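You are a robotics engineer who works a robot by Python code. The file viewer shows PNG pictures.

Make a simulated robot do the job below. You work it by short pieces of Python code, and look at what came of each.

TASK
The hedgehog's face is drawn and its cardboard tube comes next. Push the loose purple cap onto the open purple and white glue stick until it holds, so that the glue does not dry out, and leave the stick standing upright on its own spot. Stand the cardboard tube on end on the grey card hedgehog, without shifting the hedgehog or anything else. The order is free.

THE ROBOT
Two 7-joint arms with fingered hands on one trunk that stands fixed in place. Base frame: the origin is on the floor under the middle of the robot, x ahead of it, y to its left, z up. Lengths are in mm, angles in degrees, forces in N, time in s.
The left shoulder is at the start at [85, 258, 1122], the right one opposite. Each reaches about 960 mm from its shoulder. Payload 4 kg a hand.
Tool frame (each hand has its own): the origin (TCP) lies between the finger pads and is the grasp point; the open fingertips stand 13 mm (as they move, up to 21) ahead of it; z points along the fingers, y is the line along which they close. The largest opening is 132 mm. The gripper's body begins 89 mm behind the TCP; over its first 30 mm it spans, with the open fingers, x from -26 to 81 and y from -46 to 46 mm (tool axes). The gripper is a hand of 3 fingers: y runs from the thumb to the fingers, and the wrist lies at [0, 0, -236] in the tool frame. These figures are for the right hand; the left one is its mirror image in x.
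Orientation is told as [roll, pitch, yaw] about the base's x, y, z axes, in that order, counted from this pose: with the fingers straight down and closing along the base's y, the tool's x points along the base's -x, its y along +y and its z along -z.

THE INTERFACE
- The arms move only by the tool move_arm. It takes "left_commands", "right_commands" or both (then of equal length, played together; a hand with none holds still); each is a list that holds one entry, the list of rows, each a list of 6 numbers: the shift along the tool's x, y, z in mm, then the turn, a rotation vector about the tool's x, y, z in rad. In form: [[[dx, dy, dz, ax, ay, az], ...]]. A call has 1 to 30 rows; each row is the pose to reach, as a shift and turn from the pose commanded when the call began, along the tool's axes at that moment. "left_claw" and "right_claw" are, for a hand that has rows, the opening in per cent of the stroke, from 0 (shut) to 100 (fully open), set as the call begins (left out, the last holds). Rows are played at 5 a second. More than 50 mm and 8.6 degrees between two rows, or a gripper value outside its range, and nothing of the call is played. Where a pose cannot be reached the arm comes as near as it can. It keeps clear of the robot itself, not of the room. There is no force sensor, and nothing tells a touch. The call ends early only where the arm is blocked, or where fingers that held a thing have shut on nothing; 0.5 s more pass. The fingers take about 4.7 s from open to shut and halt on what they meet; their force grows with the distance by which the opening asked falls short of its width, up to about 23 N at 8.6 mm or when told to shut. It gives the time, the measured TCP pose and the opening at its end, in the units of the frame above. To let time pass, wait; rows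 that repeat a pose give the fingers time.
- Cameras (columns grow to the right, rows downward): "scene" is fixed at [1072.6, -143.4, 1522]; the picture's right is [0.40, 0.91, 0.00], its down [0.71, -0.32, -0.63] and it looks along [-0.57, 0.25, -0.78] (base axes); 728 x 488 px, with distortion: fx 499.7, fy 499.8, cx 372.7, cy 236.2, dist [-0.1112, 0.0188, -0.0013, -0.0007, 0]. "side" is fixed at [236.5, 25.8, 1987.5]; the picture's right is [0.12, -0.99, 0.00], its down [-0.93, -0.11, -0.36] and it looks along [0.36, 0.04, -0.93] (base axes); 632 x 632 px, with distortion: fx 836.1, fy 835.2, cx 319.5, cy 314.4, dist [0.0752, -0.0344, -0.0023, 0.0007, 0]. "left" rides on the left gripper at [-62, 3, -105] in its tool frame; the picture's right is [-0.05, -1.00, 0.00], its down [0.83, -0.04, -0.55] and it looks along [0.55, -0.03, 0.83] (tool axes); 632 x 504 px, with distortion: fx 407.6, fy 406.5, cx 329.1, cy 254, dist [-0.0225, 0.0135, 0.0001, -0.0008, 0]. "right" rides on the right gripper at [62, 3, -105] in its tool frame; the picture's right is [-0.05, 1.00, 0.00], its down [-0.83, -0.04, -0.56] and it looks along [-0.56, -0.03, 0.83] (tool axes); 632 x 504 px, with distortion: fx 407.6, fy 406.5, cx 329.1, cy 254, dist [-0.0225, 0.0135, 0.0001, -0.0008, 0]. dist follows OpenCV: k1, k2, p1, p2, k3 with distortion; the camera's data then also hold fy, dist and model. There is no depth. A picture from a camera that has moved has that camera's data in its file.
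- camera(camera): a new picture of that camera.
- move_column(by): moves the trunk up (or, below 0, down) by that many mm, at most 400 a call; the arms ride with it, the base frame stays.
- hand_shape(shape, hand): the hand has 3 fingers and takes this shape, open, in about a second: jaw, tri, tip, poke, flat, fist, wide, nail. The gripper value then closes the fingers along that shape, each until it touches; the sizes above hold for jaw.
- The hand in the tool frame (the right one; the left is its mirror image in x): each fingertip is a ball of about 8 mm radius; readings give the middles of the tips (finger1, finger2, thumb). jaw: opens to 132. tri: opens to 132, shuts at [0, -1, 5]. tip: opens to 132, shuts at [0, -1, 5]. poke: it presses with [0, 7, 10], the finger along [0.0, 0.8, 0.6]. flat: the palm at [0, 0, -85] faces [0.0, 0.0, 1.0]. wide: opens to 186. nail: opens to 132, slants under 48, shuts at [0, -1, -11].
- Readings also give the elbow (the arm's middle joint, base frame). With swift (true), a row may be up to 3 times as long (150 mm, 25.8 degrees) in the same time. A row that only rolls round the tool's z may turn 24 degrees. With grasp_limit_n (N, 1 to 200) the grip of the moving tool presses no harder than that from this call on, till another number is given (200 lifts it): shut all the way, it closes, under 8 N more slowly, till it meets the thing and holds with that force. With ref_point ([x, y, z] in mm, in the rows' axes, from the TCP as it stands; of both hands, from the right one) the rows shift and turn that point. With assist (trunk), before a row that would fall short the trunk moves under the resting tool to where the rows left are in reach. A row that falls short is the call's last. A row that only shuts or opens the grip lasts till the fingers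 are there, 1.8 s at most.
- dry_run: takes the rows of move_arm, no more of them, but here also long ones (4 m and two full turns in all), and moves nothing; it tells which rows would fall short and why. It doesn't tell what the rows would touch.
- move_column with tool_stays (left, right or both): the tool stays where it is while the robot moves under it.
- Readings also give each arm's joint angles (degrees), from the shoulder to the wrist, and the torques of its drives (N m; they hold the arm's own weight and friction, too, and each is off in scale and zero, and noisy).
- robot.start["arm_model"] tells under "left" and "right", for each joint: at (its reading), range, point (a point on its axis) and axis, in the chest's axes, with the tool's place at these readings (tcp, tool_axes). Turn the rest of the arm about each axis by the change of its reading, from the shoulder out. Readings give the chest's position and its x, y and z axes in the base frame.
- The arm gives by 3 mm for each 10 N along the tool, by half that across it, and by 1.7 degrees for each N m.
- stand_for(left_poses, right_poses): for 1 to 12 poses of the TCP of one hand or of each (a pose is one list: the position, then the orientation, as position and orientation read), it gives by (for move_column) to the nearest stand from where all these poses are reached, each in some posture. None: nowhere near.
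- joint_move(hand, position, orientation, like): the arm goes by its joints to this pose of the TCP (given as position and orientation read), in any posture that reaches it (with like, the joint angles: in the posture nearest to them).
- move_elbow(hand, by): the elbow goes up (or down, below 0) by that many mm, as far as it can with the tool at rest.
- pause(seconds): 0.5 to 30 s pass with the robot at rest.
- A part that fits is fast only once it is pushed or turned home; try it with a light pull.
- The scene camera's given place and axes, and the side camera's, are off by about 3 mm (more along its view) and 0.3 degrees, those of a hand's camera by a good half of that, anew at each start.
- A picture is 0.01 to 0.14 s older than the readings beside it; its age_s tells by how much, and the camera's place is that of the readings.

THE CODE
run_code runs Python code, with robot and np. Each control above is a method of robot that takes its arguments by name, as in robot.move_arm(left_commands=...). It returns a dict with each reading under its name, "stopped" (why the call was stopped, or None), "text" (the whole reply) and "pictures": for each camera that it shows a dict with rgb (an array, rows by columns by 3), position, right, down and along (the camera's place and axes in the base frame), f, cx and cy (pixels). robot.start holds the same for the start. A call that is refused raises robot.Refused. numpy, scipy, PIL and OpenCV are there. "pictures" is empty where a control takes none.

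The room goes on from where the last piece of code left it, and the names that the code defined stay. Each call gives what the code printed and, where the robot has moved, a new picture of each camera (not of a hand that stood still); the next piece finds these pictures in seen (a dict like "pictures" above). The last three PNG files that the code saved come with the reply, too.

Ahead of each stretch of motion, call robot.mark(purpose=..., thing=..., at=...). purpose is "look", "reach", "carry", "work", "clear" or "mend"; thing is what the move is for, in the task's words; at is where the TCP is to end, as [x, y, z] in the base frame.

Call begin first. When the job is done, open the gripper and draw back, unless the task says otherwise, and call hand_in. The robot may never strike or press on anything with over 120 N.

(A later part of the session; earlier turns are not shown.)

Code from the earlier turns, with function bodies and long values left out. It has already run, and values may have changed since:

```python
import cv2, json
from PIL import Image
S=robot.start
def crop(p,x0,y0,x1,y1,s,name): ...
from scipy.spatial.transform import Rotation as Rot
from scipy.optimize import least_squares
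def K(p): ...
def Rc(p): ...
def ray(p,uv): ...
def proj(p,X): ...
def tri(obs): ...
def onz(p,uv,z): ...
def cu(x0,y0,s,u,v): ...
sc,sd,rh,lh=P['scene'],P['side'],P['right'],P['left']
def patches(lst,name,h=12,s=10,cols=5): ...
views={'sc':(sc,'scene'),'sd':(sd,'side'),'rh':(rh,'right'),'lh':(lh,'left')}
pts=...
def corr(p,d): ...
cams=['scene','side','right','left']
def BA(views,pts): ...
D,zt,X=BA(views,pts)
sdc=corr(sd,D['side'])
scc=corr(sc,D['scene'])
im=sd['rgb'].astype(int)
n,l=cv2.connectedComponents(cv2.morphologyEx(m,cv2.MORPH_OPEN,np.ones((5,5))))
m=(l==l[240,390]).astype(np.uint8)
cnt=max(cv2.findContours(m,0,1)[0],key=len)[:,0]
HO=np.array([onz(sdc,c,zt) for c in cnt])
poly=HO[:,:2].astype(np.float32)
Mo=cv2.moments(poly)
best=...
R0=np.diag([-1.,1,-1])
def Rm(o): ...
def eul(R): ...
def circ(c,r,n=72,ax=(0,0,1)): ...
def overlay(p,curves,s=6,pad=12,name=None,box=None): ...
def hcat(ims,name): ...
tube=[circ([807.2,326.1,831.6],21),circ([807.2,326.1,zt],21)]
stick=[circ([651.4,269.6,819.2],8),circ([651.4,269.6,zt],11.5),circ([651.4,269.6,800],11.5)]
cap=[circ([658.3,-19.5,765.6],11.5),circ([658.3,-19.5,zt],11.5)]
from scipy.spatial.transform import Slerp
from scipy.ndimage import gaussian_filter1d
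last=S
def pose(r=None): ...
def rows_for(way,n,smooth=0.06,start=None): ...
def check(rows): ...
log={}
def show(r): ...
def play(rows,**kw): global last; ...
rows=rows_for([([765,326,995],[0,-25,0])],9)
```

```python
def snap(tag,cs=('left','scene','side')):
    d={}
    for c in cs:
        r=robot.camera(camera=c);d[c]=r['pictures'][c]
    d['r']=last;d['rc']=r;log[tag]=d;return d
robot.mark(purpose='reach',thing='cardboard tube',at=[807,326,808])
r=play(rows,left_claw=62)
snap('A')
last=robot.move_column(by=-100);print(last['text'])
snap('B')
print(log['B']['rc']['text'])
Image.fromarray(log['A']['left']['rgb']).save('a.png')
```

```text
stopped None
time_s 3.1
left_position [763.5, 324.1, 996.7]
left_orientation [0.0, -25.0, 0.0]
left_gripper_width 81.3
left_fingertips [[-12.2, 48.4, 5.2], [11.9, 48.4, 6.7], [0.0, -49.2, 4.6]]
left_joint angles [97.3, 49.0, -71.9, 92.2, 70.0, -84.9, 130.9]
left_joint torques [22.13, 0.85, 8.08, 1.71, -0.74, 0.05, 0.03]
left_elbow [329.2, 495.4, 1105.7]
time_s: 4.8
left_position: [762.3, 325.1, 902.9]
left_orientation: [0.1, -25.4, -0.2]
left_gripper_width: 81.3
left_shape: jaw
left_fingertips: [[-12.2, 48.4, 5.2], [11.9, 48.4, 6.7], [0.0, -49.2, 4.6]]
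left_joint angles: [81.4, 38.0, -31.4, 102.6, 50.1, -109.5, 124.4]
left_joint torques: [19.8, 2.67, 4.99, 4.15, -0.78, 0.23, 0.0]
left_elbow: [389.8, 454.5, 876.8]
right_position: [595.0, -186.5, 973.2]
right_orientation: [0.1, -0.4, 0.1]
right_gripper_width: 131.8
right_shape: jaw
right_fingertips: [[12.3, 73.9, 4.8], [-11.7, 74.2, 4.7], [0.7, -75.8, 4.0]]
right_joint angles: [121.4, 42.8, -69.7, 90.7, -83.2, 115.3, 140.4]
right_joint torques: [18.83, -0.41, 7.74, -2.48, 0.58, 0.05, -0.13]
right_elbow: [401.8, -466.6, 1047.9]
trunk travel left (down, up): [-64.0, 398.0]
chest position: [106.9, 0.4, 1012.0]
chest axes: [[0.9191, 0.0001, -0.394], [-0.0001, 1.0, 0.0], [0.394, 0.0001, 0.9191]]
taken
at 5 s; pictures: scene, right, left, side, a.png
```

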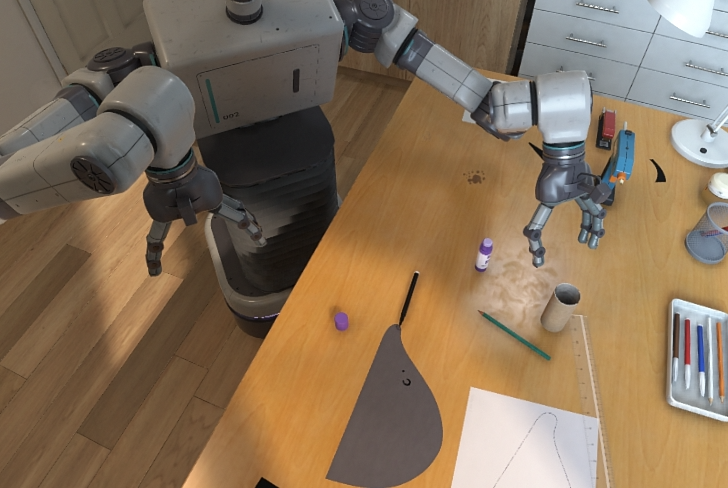

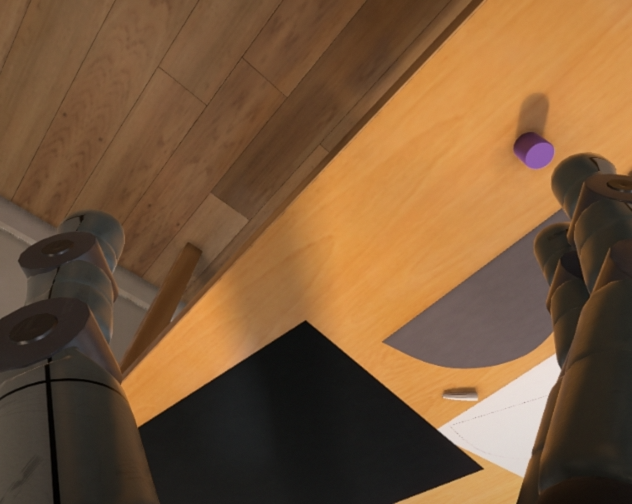

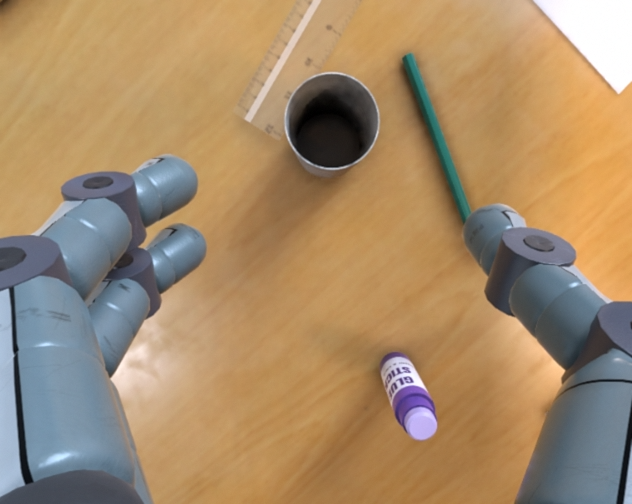

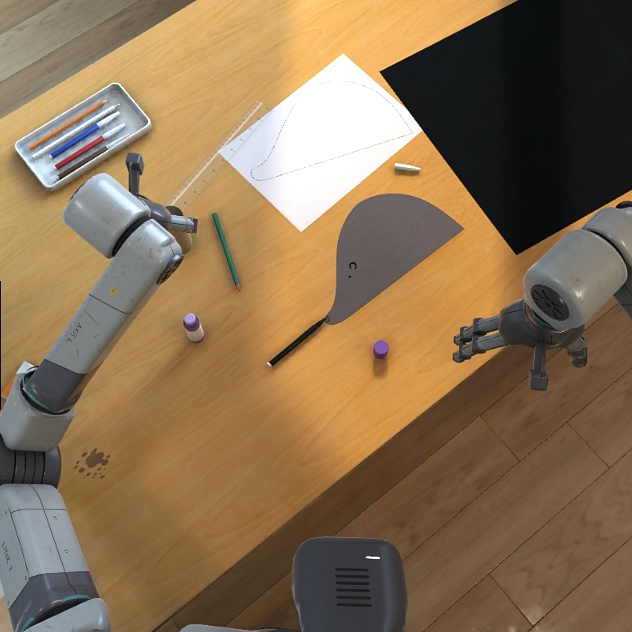

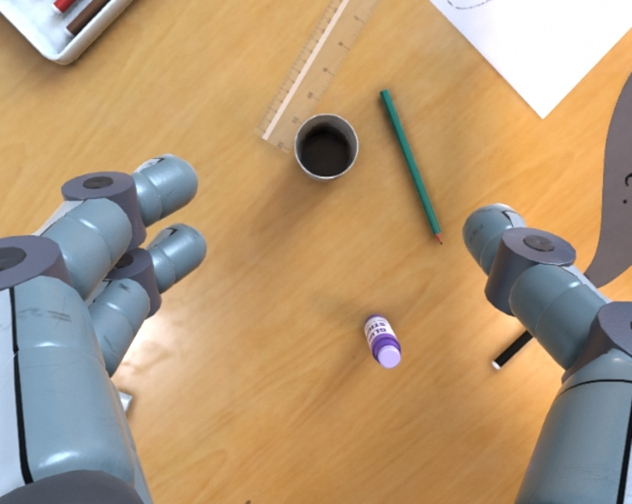

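```python
lA,lB=log['A']['left'],log['B']['left'];rB=seen['right']
print({k:v for k,v in lA.items() if k!='rgb'});print({k:v for k,v in lB.items() if k!='rgb'})
tube=[circ([807.2,326.1,831.6],22),circ([807.2,326.1,zt],22)]
hcat([overlay(corr(p,D['left']),tube,6) for p in (lA,lB)],'a.png')
hcat([overlay(corr(p,D['left']),stick,8) for p in (lA,lB)],'b.png')
patches([(lA,(543,118)),(lB,(618,93)),(lA,(441.5,244)),(lA,(496,365)),(lA,(625,201)),(rB,(382,342)),(rB,(306,320)),(rB,(484,469)),(rB,(539,155)),(lA,(388.5,356.5)),(lB,(421,424))],'c.png')
```

```text
{'position': array([ 775.6,  327.7, 1118. ]), 'right': array([ 0.0467, -0.9986,  0.0226]), 'down': array([-0.9872, -0.0427,  0.1539]), 'along': array([-0.1527, -0.0295, -0.9879]), 'f': 407.6, 'cx': 329.1, 'cy': 254.0, 'fy': 406.5, 'dist': array([-0.0225,  0.0135,  0.0001, -0.0008,  0.    ]), 'model': 'radial', 'age_s': 0.043}
{'position': array([ 773.3,  329.4, 1025.1]), 'right': array([ 0.0453, -0.9988,  0.0213]), 'down': array([-0.9887, -0.0417,  0.1442]), 'along': array([-0.143 , -0.0276, -0.9894]), 'f': 407.6, 'cx': 329.1, 'cy': 254.0, 'fy': 406.5, 'dist': array([-0.0225,  0.0135,  0.0001, -0.0008,  0.    ]), 'model': 'radial', 'age_s': 0.03}
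at 5 s; pictures: a.png, b.png, c.png
```

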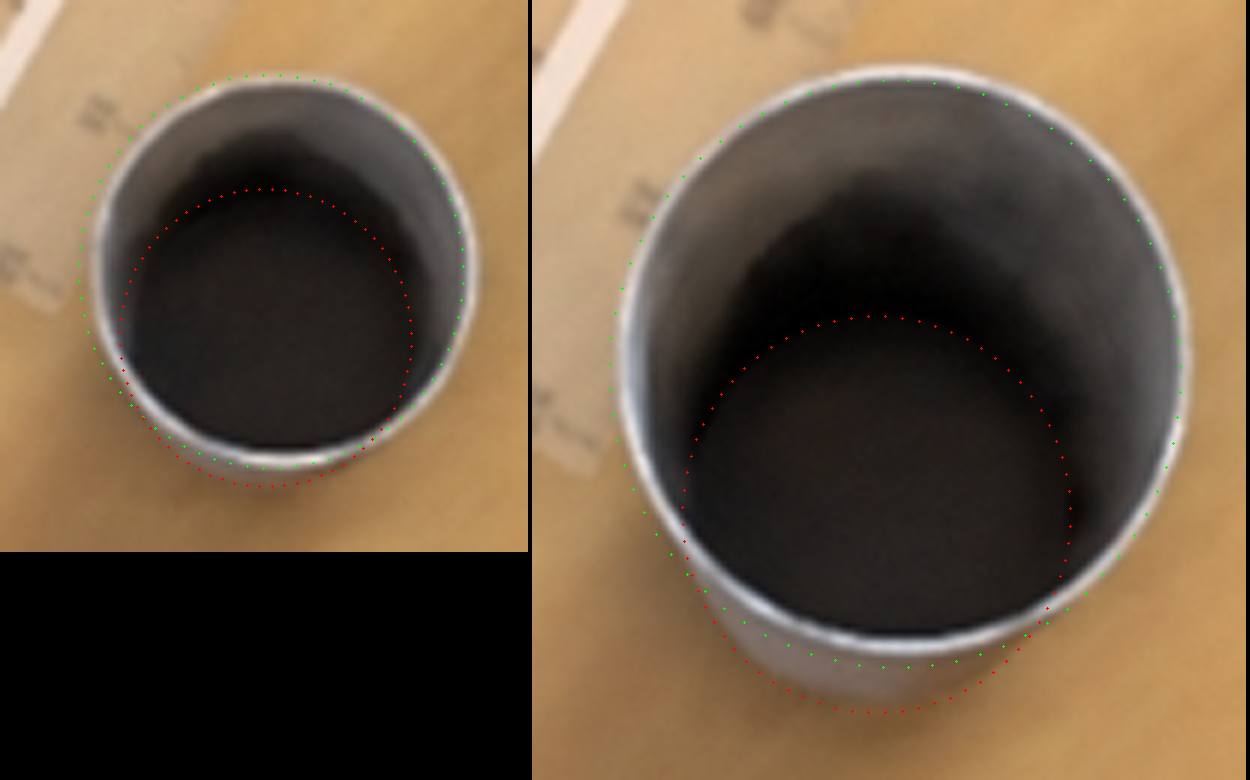

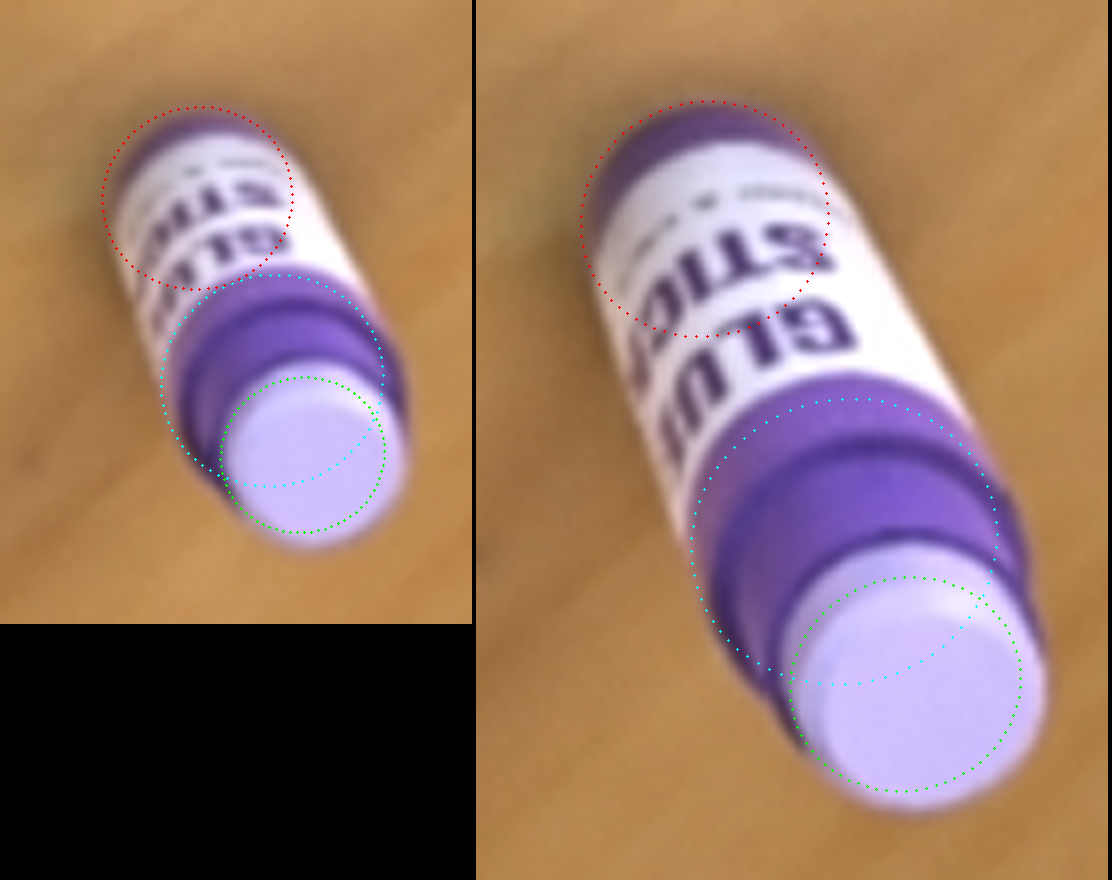

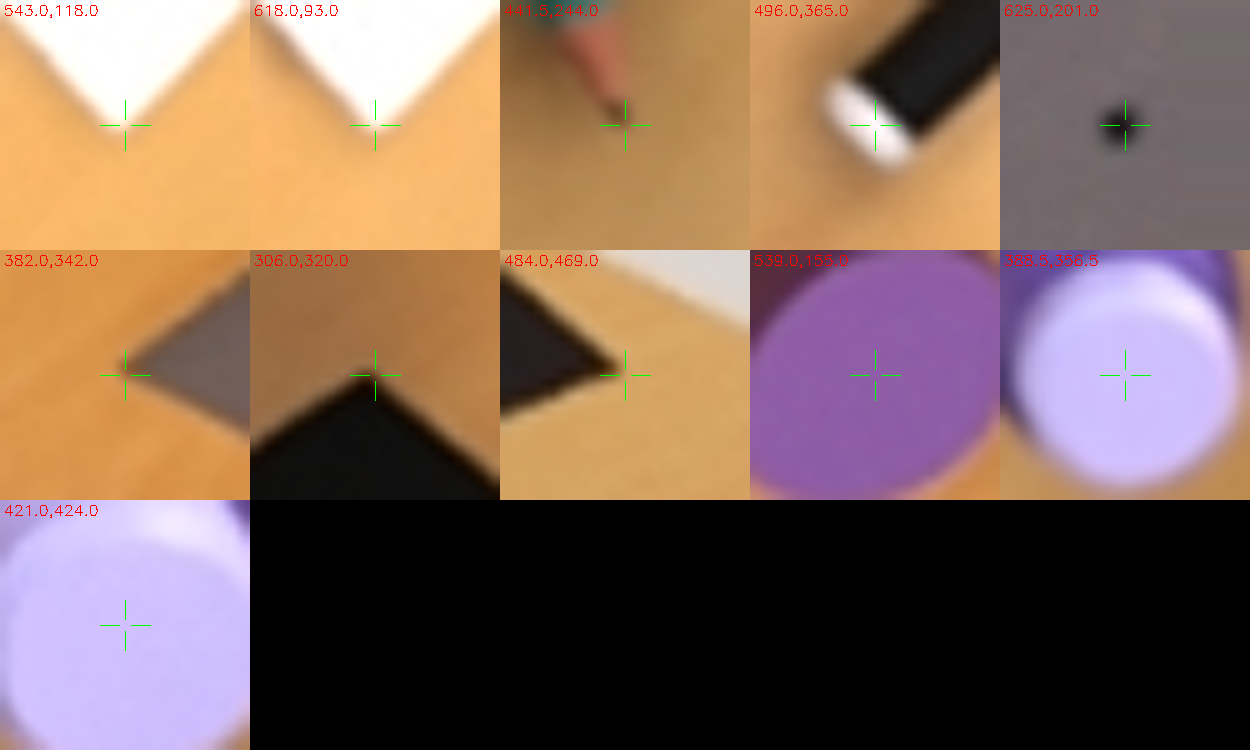

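```python
AM=S['arm_model']['left']
def fk(q,ch):
    Cp=np.array(ch['chest position']);Ca=np.array(ch['chest axes']).T
    R=np.eye(3);t=np.zeros(3);Pts=[];Ax=[]
    for i in range(7):
        a=np.array(AM['axis'][i]);a=a/np.linalg.norm(a);p=np.array(AM['point'][i])
        Pts.append(Cp+Ca@(R@p+t));Ax.append(Ca@R@a)
        Ri=Rot.from_rotvec(a*np.radians(q[i]-AM['at'][i])).as_matrix()
        t=t+R@(p-Ri@p);R=R@Ri
    return Cp+Ca@(R@np.array(AM['tcp'])+t),Ca@R@np.array(AM['tool_axes']).T,np.array(Pts),np.array(Ax)
def swivel(Pt):
    s,e,w=Pt[1],Pt[3],Pt[5];u=(w-s)/np.linalg.norm(w-s);v=e-s-u*((e-s)@u);h=np.cross([0,0,1],u);h/=np.linalg.norm(h);up=np.cross(u,h)
    return np.degrees(np.arctan2(v@up,v@h))
for r in (S,log['A']['r'],last):
    p,R,Pt,Ax=fk(r['left_joint angles'],r);print(p.round(),r['left_position'],Pt[[1,3,5]].round().tolist(),swivel(Pt).round())
def ik(p,o,sw,q0,ch):
    def f(q):
        pp,R,Pt,_=fk(q,ch)
        return np.r_[pp-p,200*Rot.from_matrix(R.T@Rm(o)).as_rotvec(),(swivel(Pt)-sw)]
    s=least_squares(f,q0);return s.x,fk(s.x,ch)[2][3],s.cost
for nm,p,o in [('tube',[805,324.5,810],[0,-25,0]),('hh',[848,-11,810],[0,-25,-22]),('cap',[658,-20,760],[0,0,-22]),('stick',[651,270,820],[0,0,0])]:
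    for sw in (-90,-70,-50,-30,-10,10,30):
        q,e,c=ik(np.array(p),o,sw,last['left_joint angles'],last);print(nm,sw,q.round(),e.round(),round(c,2))
rows=rows_for([([795,324.4,850],[0,-25,0]),([805.2,324.4,810],[0,-25,0])],9,smooth=.12)
check(rows)
check(rows_for([([805,324,810],[0,-25,0]),([805,324,860],[0,-25,0]),([848,-11,860],[0,-25,-22]),([848,-11,810],[0,-25,-22]),([810,0,890],[0,-25,-22]),([658,-20,830],[0,0,-22]),([658,-20,758],[0,0,-22]),([658,-20,860],[0,0,-22]),([651,270,860],[0,0,0]),([651,270,810],[0,0,0])],30,smooth=0))
```

```text
[ 585.  332. 1048.] [591.2, 332.8, 1043.4] [[84.0, 258.0, 1122.0], [295.0, 527.0, 1122.0], [584.0, 332.0, 1285.0]] -18.0
[ 758.  325. 1002.] [763.5, 324.1, 996.7] [[84.0, 258.0, 1124.0], [329.0, 495.0, 1110.0], [657.0, 325.0, 1216.0]] -15.0
[757. 325. 908.] [762.3, 325.1, 902.9] [[138.0, 258.0, 999.0], [389.0, 454.0, 877.0], [655.0, 325.0, 1121.0]] -48.0
tube -90 [  70.    6.   -5.   87.    8. -108.   95.] [407. 290. 791.] 0.0
tube -70 [  71.   20.  -19.   90.   26. -105.  108.] [397. 364. 803.] 0.0
tube -50 [ 75.  33. -33.  92.  42. -98. 119.] [386. 431. 841.] 0.0
tube -30 [ 86.  45. -52.  94.  56. -89. 128.] [377. 480. 899.] 0.0
tube -10 [105.  52. -78.  95.  68. -77. 134.] [371. 506. 972.] 0.0
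tube 10 [ 128.   52. -109.   96.   80.  -64.  138.] [ 367.  506. 1049.] 0.0
tube 30 [ 146.   44. -134.   96.   93.  -51.  139.] [ 367.  479. 1122.] 0.0
hh -90 [ 83. -17. -23.  59.   9. -94.  99.] [432. 148. 865.] 0.0
hh -70 [ 87.  -7. -38.  62.  26. -93. 108.] [449. 195. 872.] 0.0
hh -50 [ 92.   1. -53.  65.  42. -89. 116.] [463. 238. 897.] 0.0
hh -30 [100.   7. -68.  67.  57. -82. 123.] [473. 271. 936.] 0.0
hh -10 [110.  10. -84.  68.  70. -74. 127.] [477. 289. 984.] 0.0
hh 10 [ 120.   11. -100.   69.   84.  -65.  130.] [ 476.  290. 1037.] 0.0
hh 30 [ 130.    7. -115.   69.   99.  -55.  129.] [ 467.  274. 1086.] 0.0
cap -90 [  67.  -19.  -30.   82.   10. -128.  109.] [376. 131. 790.] 0.0
cap -70 [  73.   -7.  -42.   86.   34. -126.  123.] [409. 194. 801.] 0.0
cap -50 [  81.    3.  -54.   89.   53. -118.  134.] [438. 251. 837.] 0.0
cap -30 [  93.   11.  -67.   91.   69. -108.  141.] [460. 293. 892.] 0.0
cap -10 [106.  15. -82.  91.  83. -96. 144.] [472. 315. 961.] 0.0
cap 10 [120.  15. -98.  91.  97. -84. 144.] [ 473.  315. 1034.] 0.0
cap 30 [ 133.   11. -113.   91.  111.  -72.  141.] [ 461.  292. 1103.] 0.0
stick -90 [  67.    2.   -9.  101.   12. -144.  105.] [395. 264. 775.] 0.0
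stick -70 [  68.   17.  -19.  106.   41. -140.  125.] [390. 350. 788.] 0.0
stick -50 [  73.   32.  -30.  108.   62. -129.  138.] [382. 427. 831.] 0.0
stick -30 [  85.   45.  -47.  109.   77. -116.  143.] [373. 484. 898.] 0.0
stick -10 [ 106.   54.  -73.  109.   90. -102.  145.] [363. 514. 980.] 0.0
stick 10 [ 133.   54. -105.  109.  101.  -87.  144.] [ 353.  513. 1068.] 0.0
stick 30 [ 154.   45. -131.  108.  114.  -73.  139.] [ 345.  483. 1150.] 0.0
max step 17.8 0.1
every row is in reach
left fingertips at the last pose, as now bent (base frame): [[820.0, 372.0, 804.0], [798.0, 372.0, 794.0], [809.0, 274.0, 801.0]]
max step 68.4 10.4
every row is in reach
left fingertips at the last pose, as now bent (base frame): [[665.0, 317.0, 799.0], [641.0, 317.0, 799.0], [653.0, 219.0, 801.0]]
at 5 s; pictures: scene, side
```

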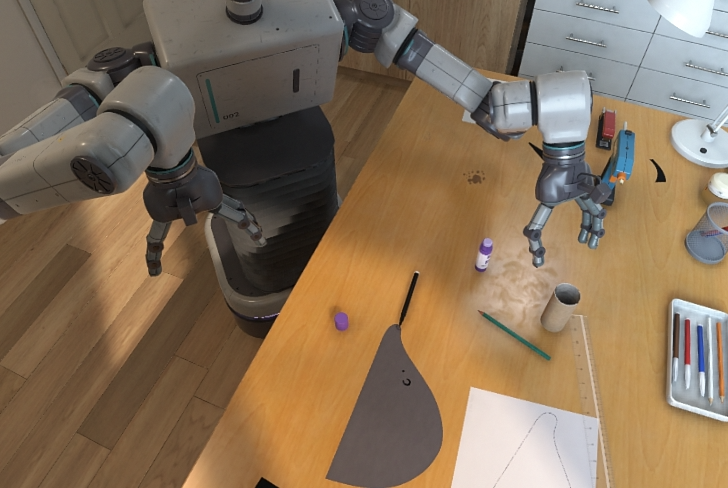

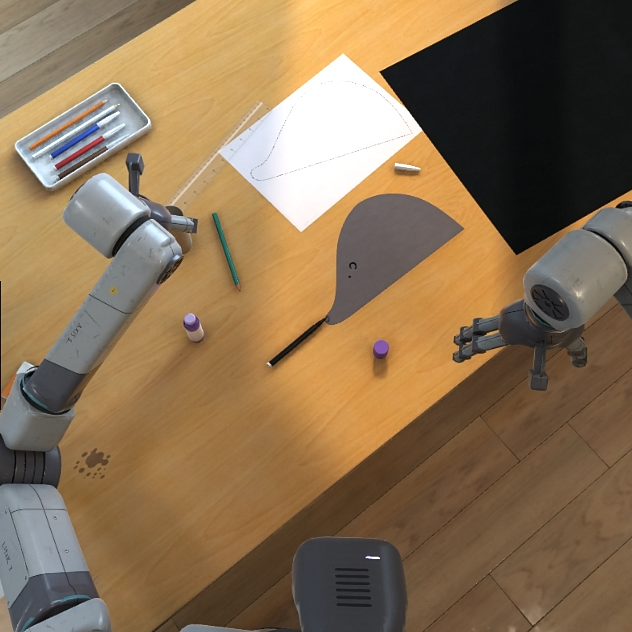

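```python
robot.mark(purpose='reach',thing='cardboard tube',at=[805.2,324.4,810])
last=robot.move_elbow(hand='left',by=120);show(last)
snap('C',('left',))
rows=rows_for([([792,324.4,850],[0,-25,0]),([805.2,324.4,810],[0,-25,0])],9,smooth=.12)
r=play(rows,left_claw=50)
d=snap('D')
p,R=pose();tips=p+np.array(last['left_fingertips'])@R.T;print(tips)
overlay(corr(d['left'],D['left']),[circ([807.5,325,831.6],22.3),tips],2,pad=60,name='a.png');
```

```text
stopped None
time_s 6.4
left_position [763.5, 325.0, 897.5]
left_orientation [0.1, -25.0, 0.0]
left_gripper_width 81.3
left_fingertips [[-12.2, 48.4, 5.2], [11.9, 48.4, 6.7], [0.0, -49.2, 4.6]]
left_joint angles [109.5, 56.2, -70.6, 104.5, 73.4, -88.8, 135.6]
left_joint torques [19.23, 0.88, 7.95, 1.28, -0.89, 0.01, 0.0]
left_elbow [354.7, 525.2, 992.2]
stopped None
time_s 8.4
left_position [806.4, 325.5, 809.3]
left_orientation [0.2, -25.1, -0.2]
left_gripper_width 65.4
left_fingertips [[-11.9, 41.0, 6.2], [12.1, 40.9, 5.6], [0.0, -41.4, 4.4]]
left_joint angles [102.3, 52.0, -74.4, 96.6, 66.8, -79.4, 133.6]
left_joint torques [21.35, 1.68, 8.36, 1.72, -1.03, 0.2, 0.12]
left_elbow [368.9, 508.8, 961.3]
[[819.88868916 366.47455757 808.86308281]
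 [797.90044554 366.44921693 799.22531853]
 [808.18329819 284.10913405 805.18465512]]
at 8 s; pictures: scene, right, left, side, a.png
```

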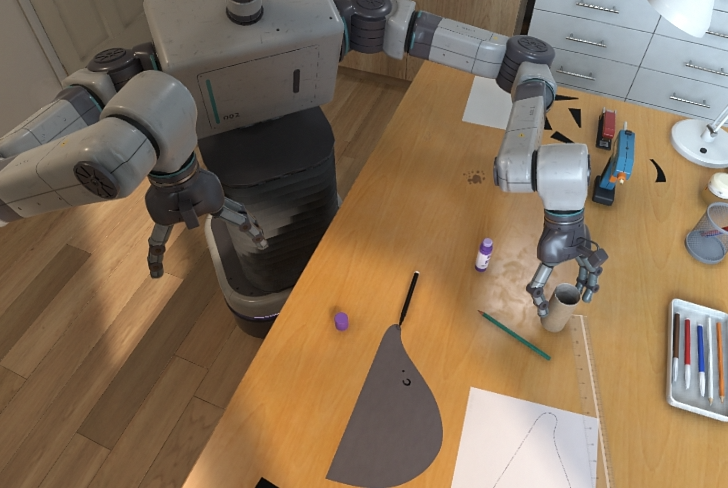

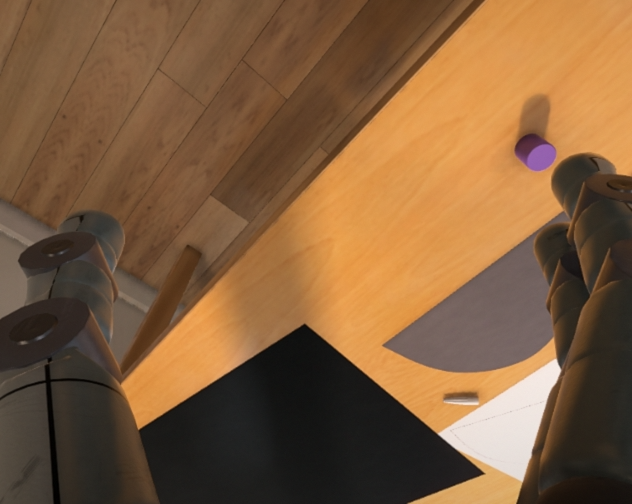

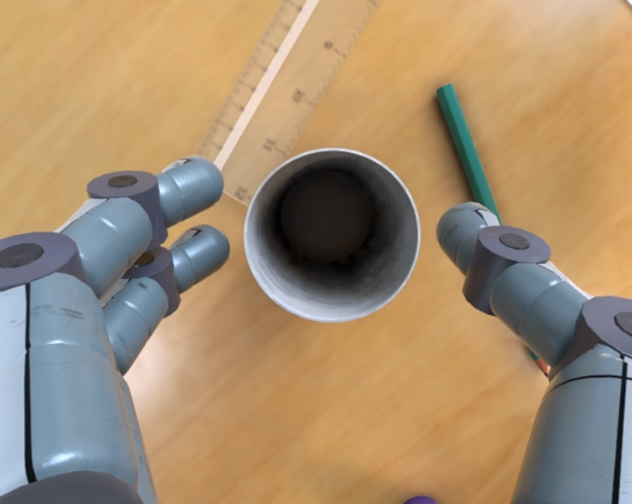

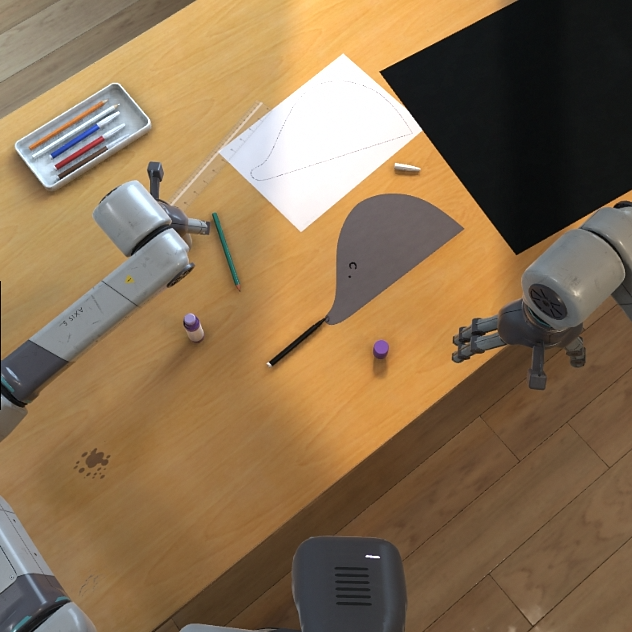

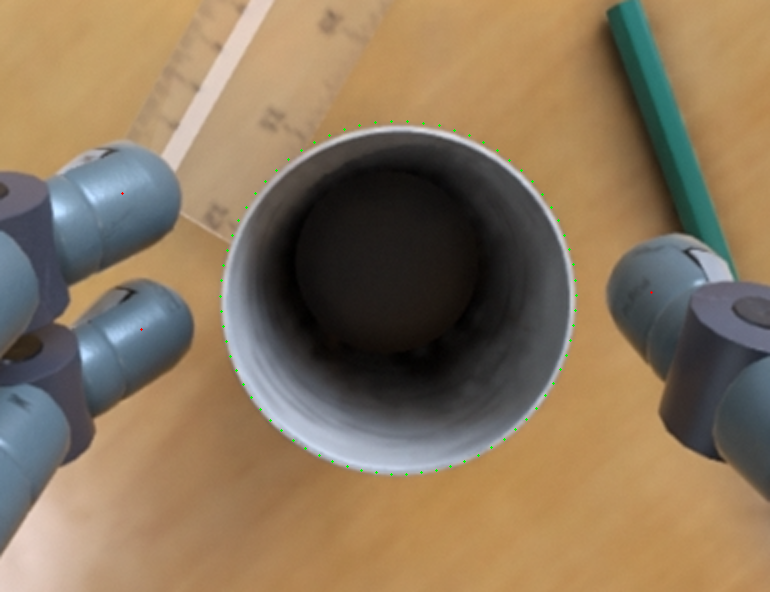

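```python
r=play(np.zeros((1,6)),left_claw=0,grasp_limit_n=4)
d=snap('E')
p,R=pose();tips=p+np.array(last['left_fingertips'])@R.T;print(tips)
overlay(corr(d['left'],D['left']),[circ([807.5,325,831.6],22.3),tips,circ([807.5,325,zt],21.5)],3,pad=40,name='a.png');
```

```text
stopped None
time_s 11.4
left_position [807.3, 325.6, 811.5]
left_orientation [0.1, -25.1, -0.1]
left_gripper_width 34.0
left_fingertips [[-11.0, 10.6, 5.7], [12.0, 12.5, 6.1], [-0.3, -41.2, 4.4]]
left_joint angles [102.4, 52.1, -74.3, 96.7, 66.8, -79.3, 133.6]
left_joint torques [19.47, 1.95, 6.9, 2.28, -0.6, 0.01, 0.06]
left_elbow [368.9, 508.8, 961.3]
[[819.6898409  336.18832401 811.02121282]
 [799.03338014 338.12507451 800.9054021 ]
 [809.39675107 284.40401993 807.57764597]]
at 12 s; pictures: scene, left, side, a.png
```

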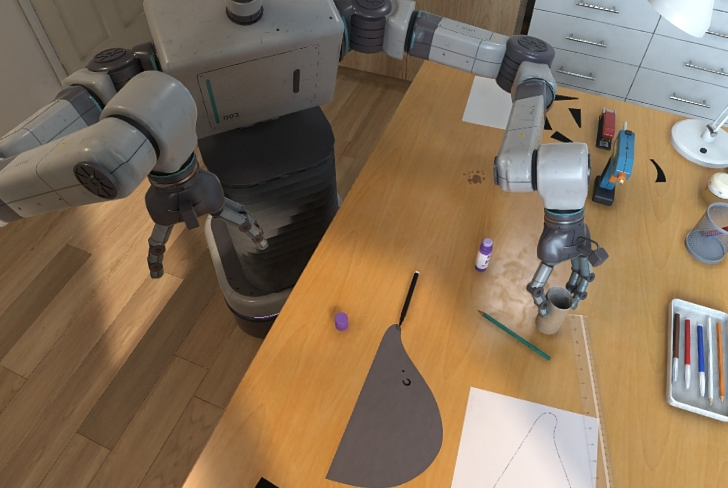

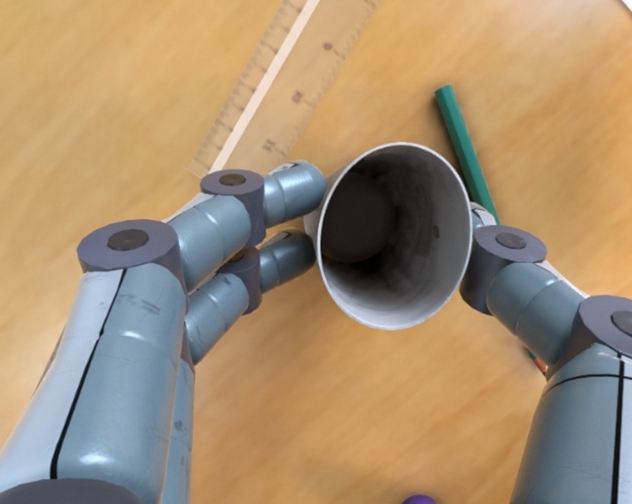

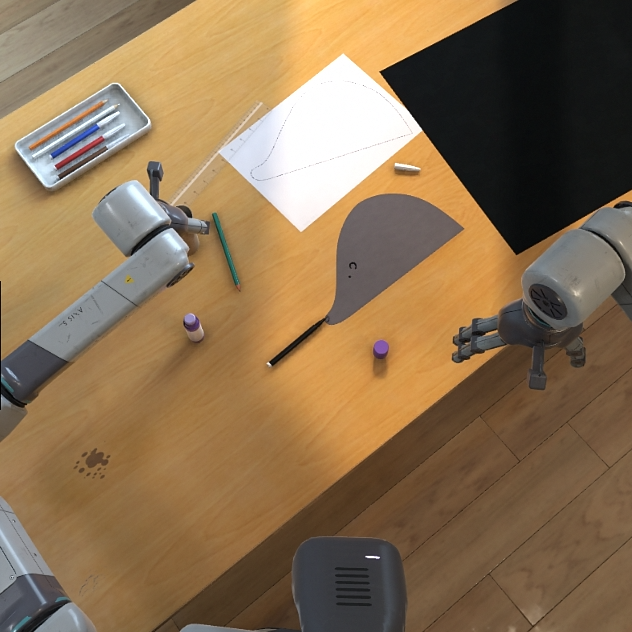

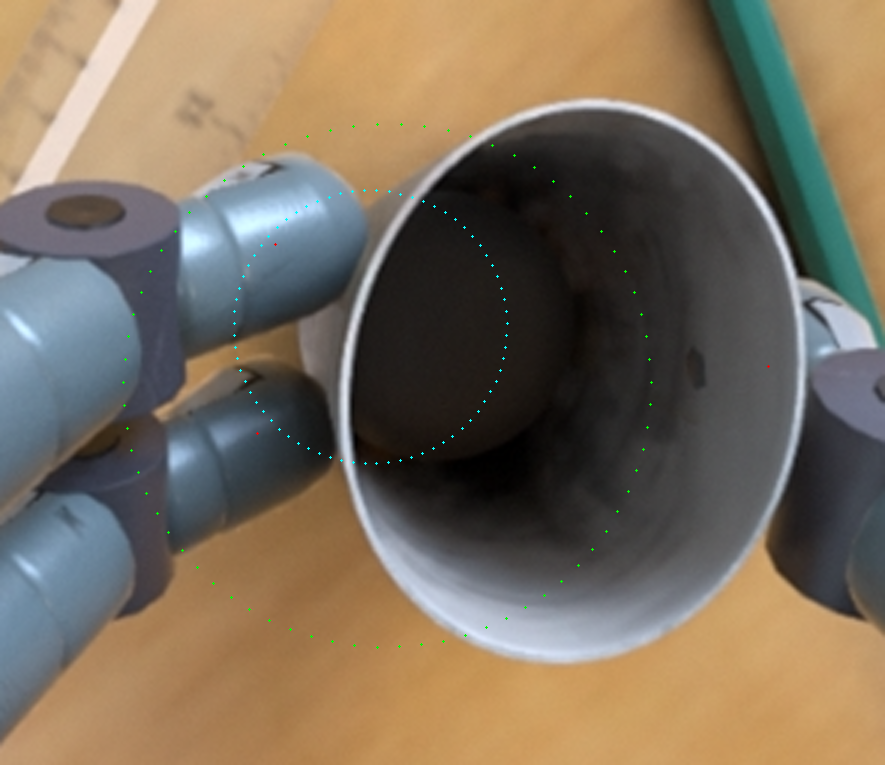

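```python
lE=corr(log['E']['left'],D['left']);lD=corr(log['D']['left'],D['left'])
d=snap('E2')
print(np.abs(d['left']['rgb'].astype(int)-log['E']['left']['rgb']).mean())
rim=np.array([onz(lE,uv,832.5) for uv in [(316.5,240),(472,230),(402,142),(388,330)]]);print(rim.round(1),rim.mean(0))
im=log['E']['left']['rgb'][130:340,280:490]
im=(255*(im/255.)**.5).astype(np.uint8)
Image.fromarray(cv2.resize(im,None,fx=4,fy=4,interpolation=cv2.INTER_CUBIC)).save('a.png')
hcat([overlay(corr(log[k]['scene'],D['scene']),[circ([807.5,325,831.6],22.3),circ([807.5,325,zt],22.3),circ([808.5,314.5,zt],22.3)],8,pad=20) for k in 'DE'],'b.png')
```

```text
6.522368520192887
[[807.4 329.2 832.5]
 [811.6 290.  832.5]
 [832.3 309.3 832.5]
 [784.5 309.6 832.5]] [808.94044509 309.53887821 832.5       ]
at 12 s; pictures: a.png, b.png
```

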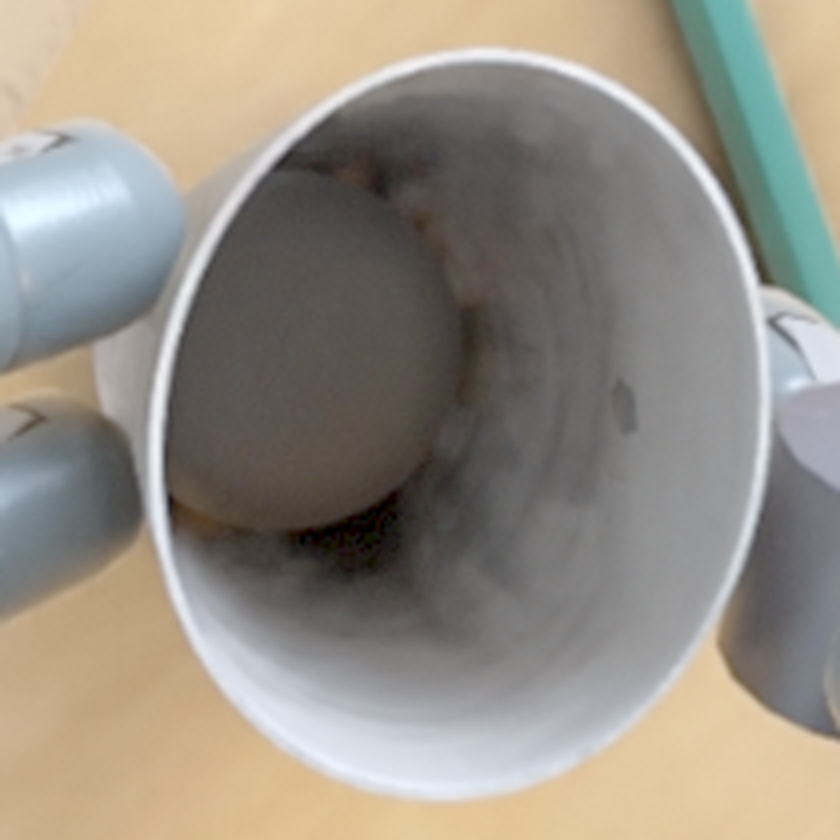

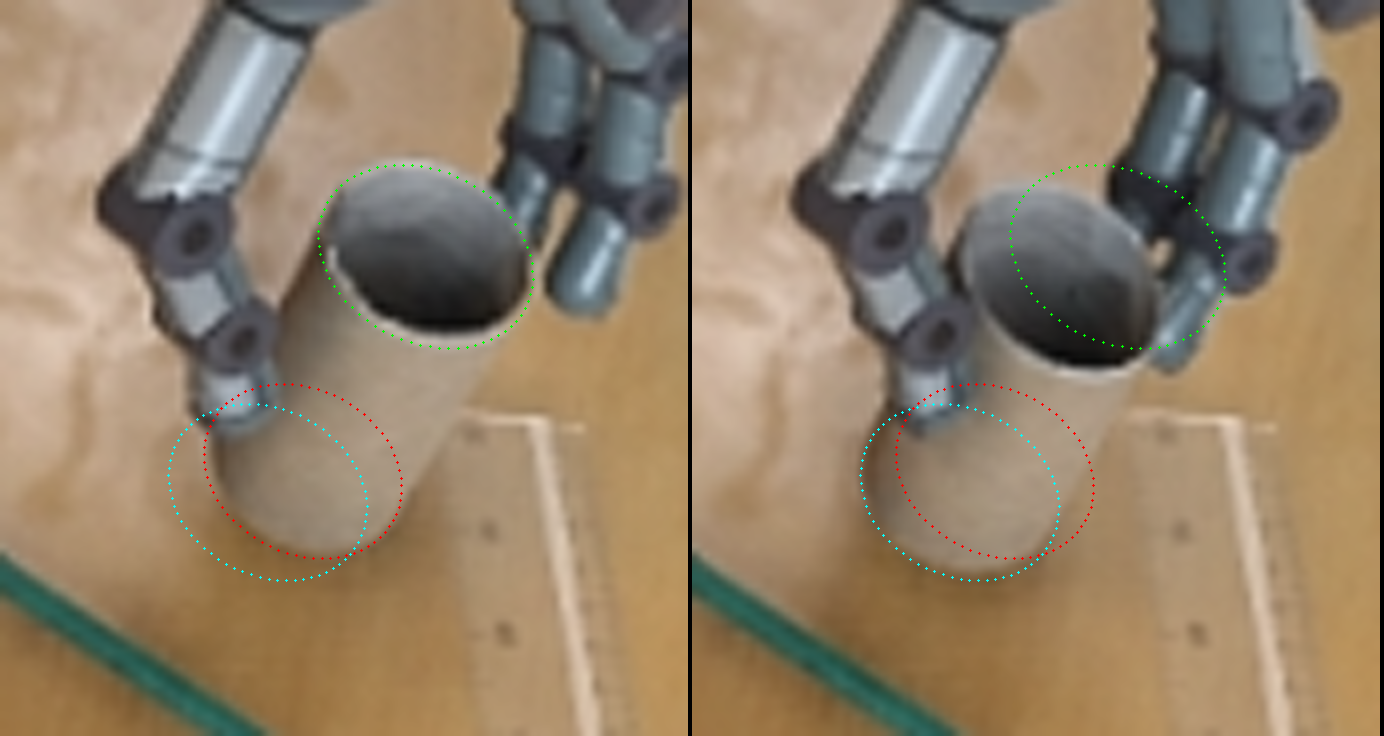

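```python
p,R=pose()
bot_t=R.T@(np.array([807,315.5,zt+1.5])-p)
ax=np.array([1.5,-5,90.]);ax/=np.linalg.norm(ax);ax_t=R.T@ax
def upright(Rn,ax_t):
    a=Rn@ax_t;v=np.cross(a,[0,0,1]);return Rot.from_rotvec(v/ (np.linalg.norm(v)+1e-12)*np.arcsin(np.linalg.norm(v))).as_matrix()@Rn
Rt=upright(Rm([0,-25,-22]),ax_t)
pt=np.array([850,-11,zt+18])-Rt@bot_t;print(pt,eul(Rt))
rows=rows_for([(p+[0,0,50],R),(pt+[0,25,35],Rt),(pt,Rt)],20,smooth=.05)
check(rows)
robot.mark(purpose='carry',thing='cardboard tube',at=(pt-[0,0,18]).round(1).tolist())
r=play(rows,grasp_limit_n=2.5)
d=snap('F')
p,R=pose();b=p+R@bot_t;a=R@ax_t;print(b,a)
cv=[circ(b+90*a,22.3,ax=a),circ(b,22,ax=a)]
l=corr(d['left'],D['left']);l['rgb']=(255*(l['rgb']/255.)**.5).astype(np.uint8)
overlay(l,cv,4,pad=20,name='a.png')
hcat([overlay(corr(d[c],D[c]),cv,8,pad=20) for c in ('scene','side')],'b.png')
```

```text
[854.41389749   2.18682418 827.3299753 ] [ -3.43648946 -26.01731836 -20.51966461]
max step 30.9 2.3
every row is in reach
left fingertips at the last pose, as now bent (base frame): [[870.0, 5.0, 827.0], [850.0, 15.0, 817.0], [840.0, -38.0, 826.0]]
stopped None
time_s 16.7
left_position [853.4, 0.4, 827.7]
left_orientation [-3.4, -26.1, -20.4]
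left_gripper_width 33.2
left_fingertips [[-11.0, 10.6, 5.7], [11.7, 12.2, 6.5], [-0.3, -41.2, 4.4]]
left_joint angles [107.8, 13.1, -77.1, 71.3, 68.3, -76.1, 126.3]
left_joint torques [25.82, -0.08, 7.13, 2.7, -0.87, 0.14, 0.0]
left_elbow [475.2, 303.0, 973.4]
[849.12254112 -12.79497383 759.91482257] [-1.55198057e-03 -3.34431041e-05  9.99998795e-01]
at 17 s; pictures: scene, left, side, a.png, b.png
```

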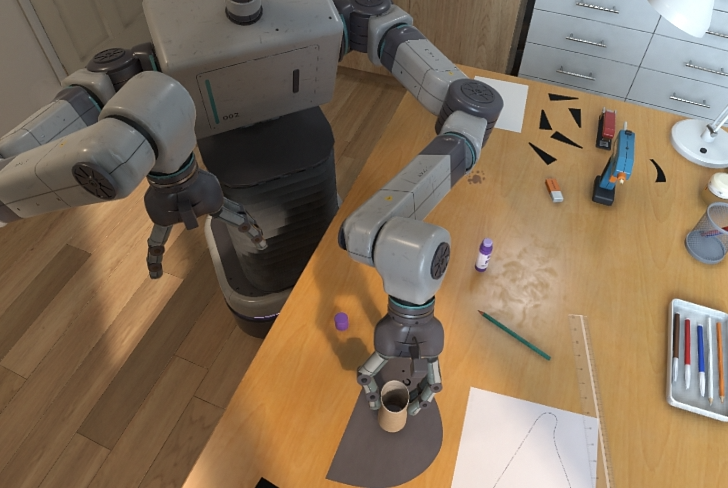

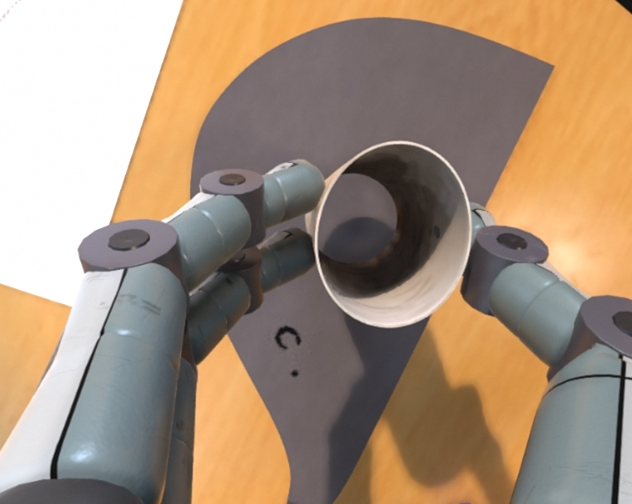

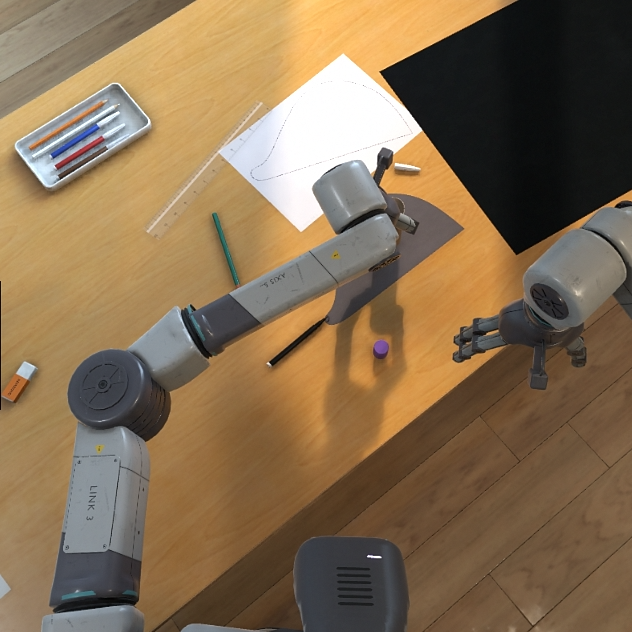

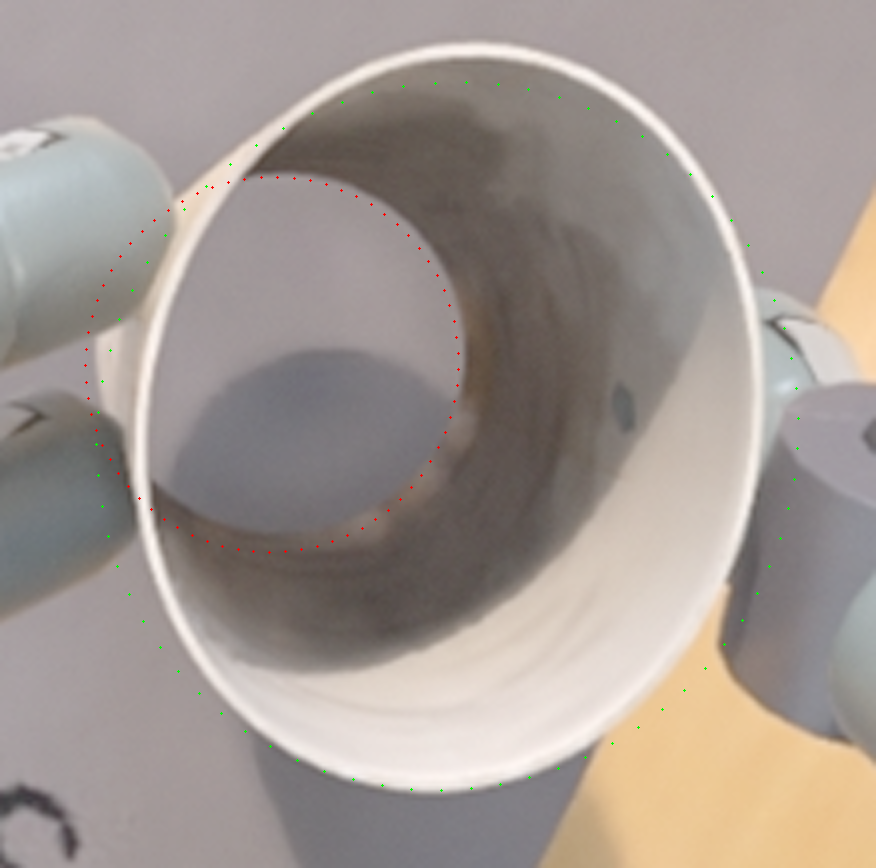

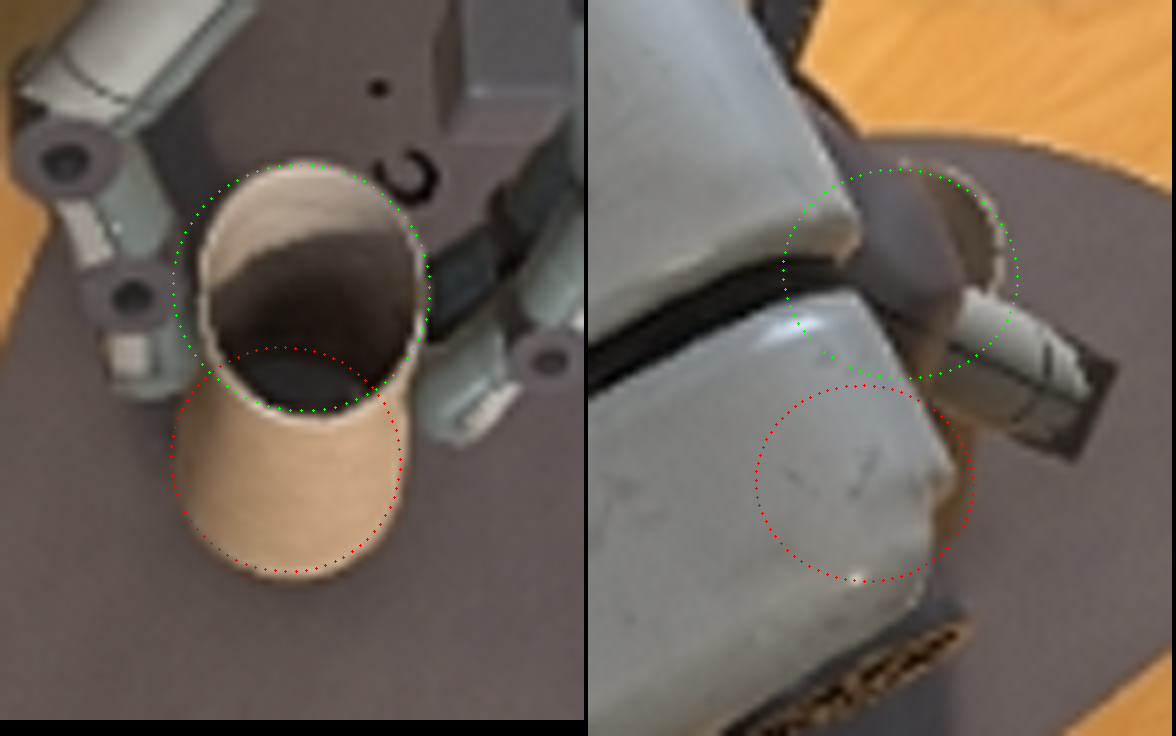

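```python
p,R=pose()
r=play(rows_for([(p+[0,0,-18.3],R)],6))
snap('G0',('left','scene'))
robot.mark(purpose='clear',thing='cardboard tube',at=last['left_position'])
r=play(np.zeros((1,6)),left_claw=70)
d=snap('G')
cv=[circ([850,-12,zt+90],22.3),circ([850,-12,zt],22)]
l=corr(d['left'],D['left']);l['rgb']=(255*(l['rgb']/255.)**.5).astype(np.uint8)
overlay(l,cv,4,pad=20,name='a.png')
hcat([overlay(corr(log[k]['scene'],D['scene']),cv,8,pad=20) for k in ('G0','G')],'b.png')
```

```text
stopped None
time_s 18.1
left_position [852.8, 1.2, 810.2]
left_orientation [-3.4, -26.2, -20.4]
left_gripper_width 33.2
left_fingertips [[-11.0, 10.6, 5.7], [11.7, 12.2, 6.5], [-0.3, -41.2, 4.4]]
left_joint angles [107.5, 13.8, -78.9, 71.9, 68.5, -74.2, 126.9]
left_joint torques [24.15, 0.04, 6.14, 2.16, -0.75, -0.06, 0.04]
left_elbow [474.2, 307.1, 970.9]
stopped None
time_s 19.4
left_position [854.0, 1.5, 807.5]
left_orientation [-3.4, -26.1, -20.4]
left_gripper_width 91.6
left_fingertips [[-12.1, 54.5, 4.1], [11.8, 54.3, 4.6], [0.2, -55.2, 3.8]]
left_joint angles [107.4, 13.7, -78.9, 71.8, 68.5, -74.2, 126.8]
left_joint torques [25.84, -0.38, 7.12, 2.39, -0.87, 0.21, 0.04]
left_elbow [474.2, 307.1, 970.9]
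at 19 s; pictures: scene, left, side, a.png, b.png
```

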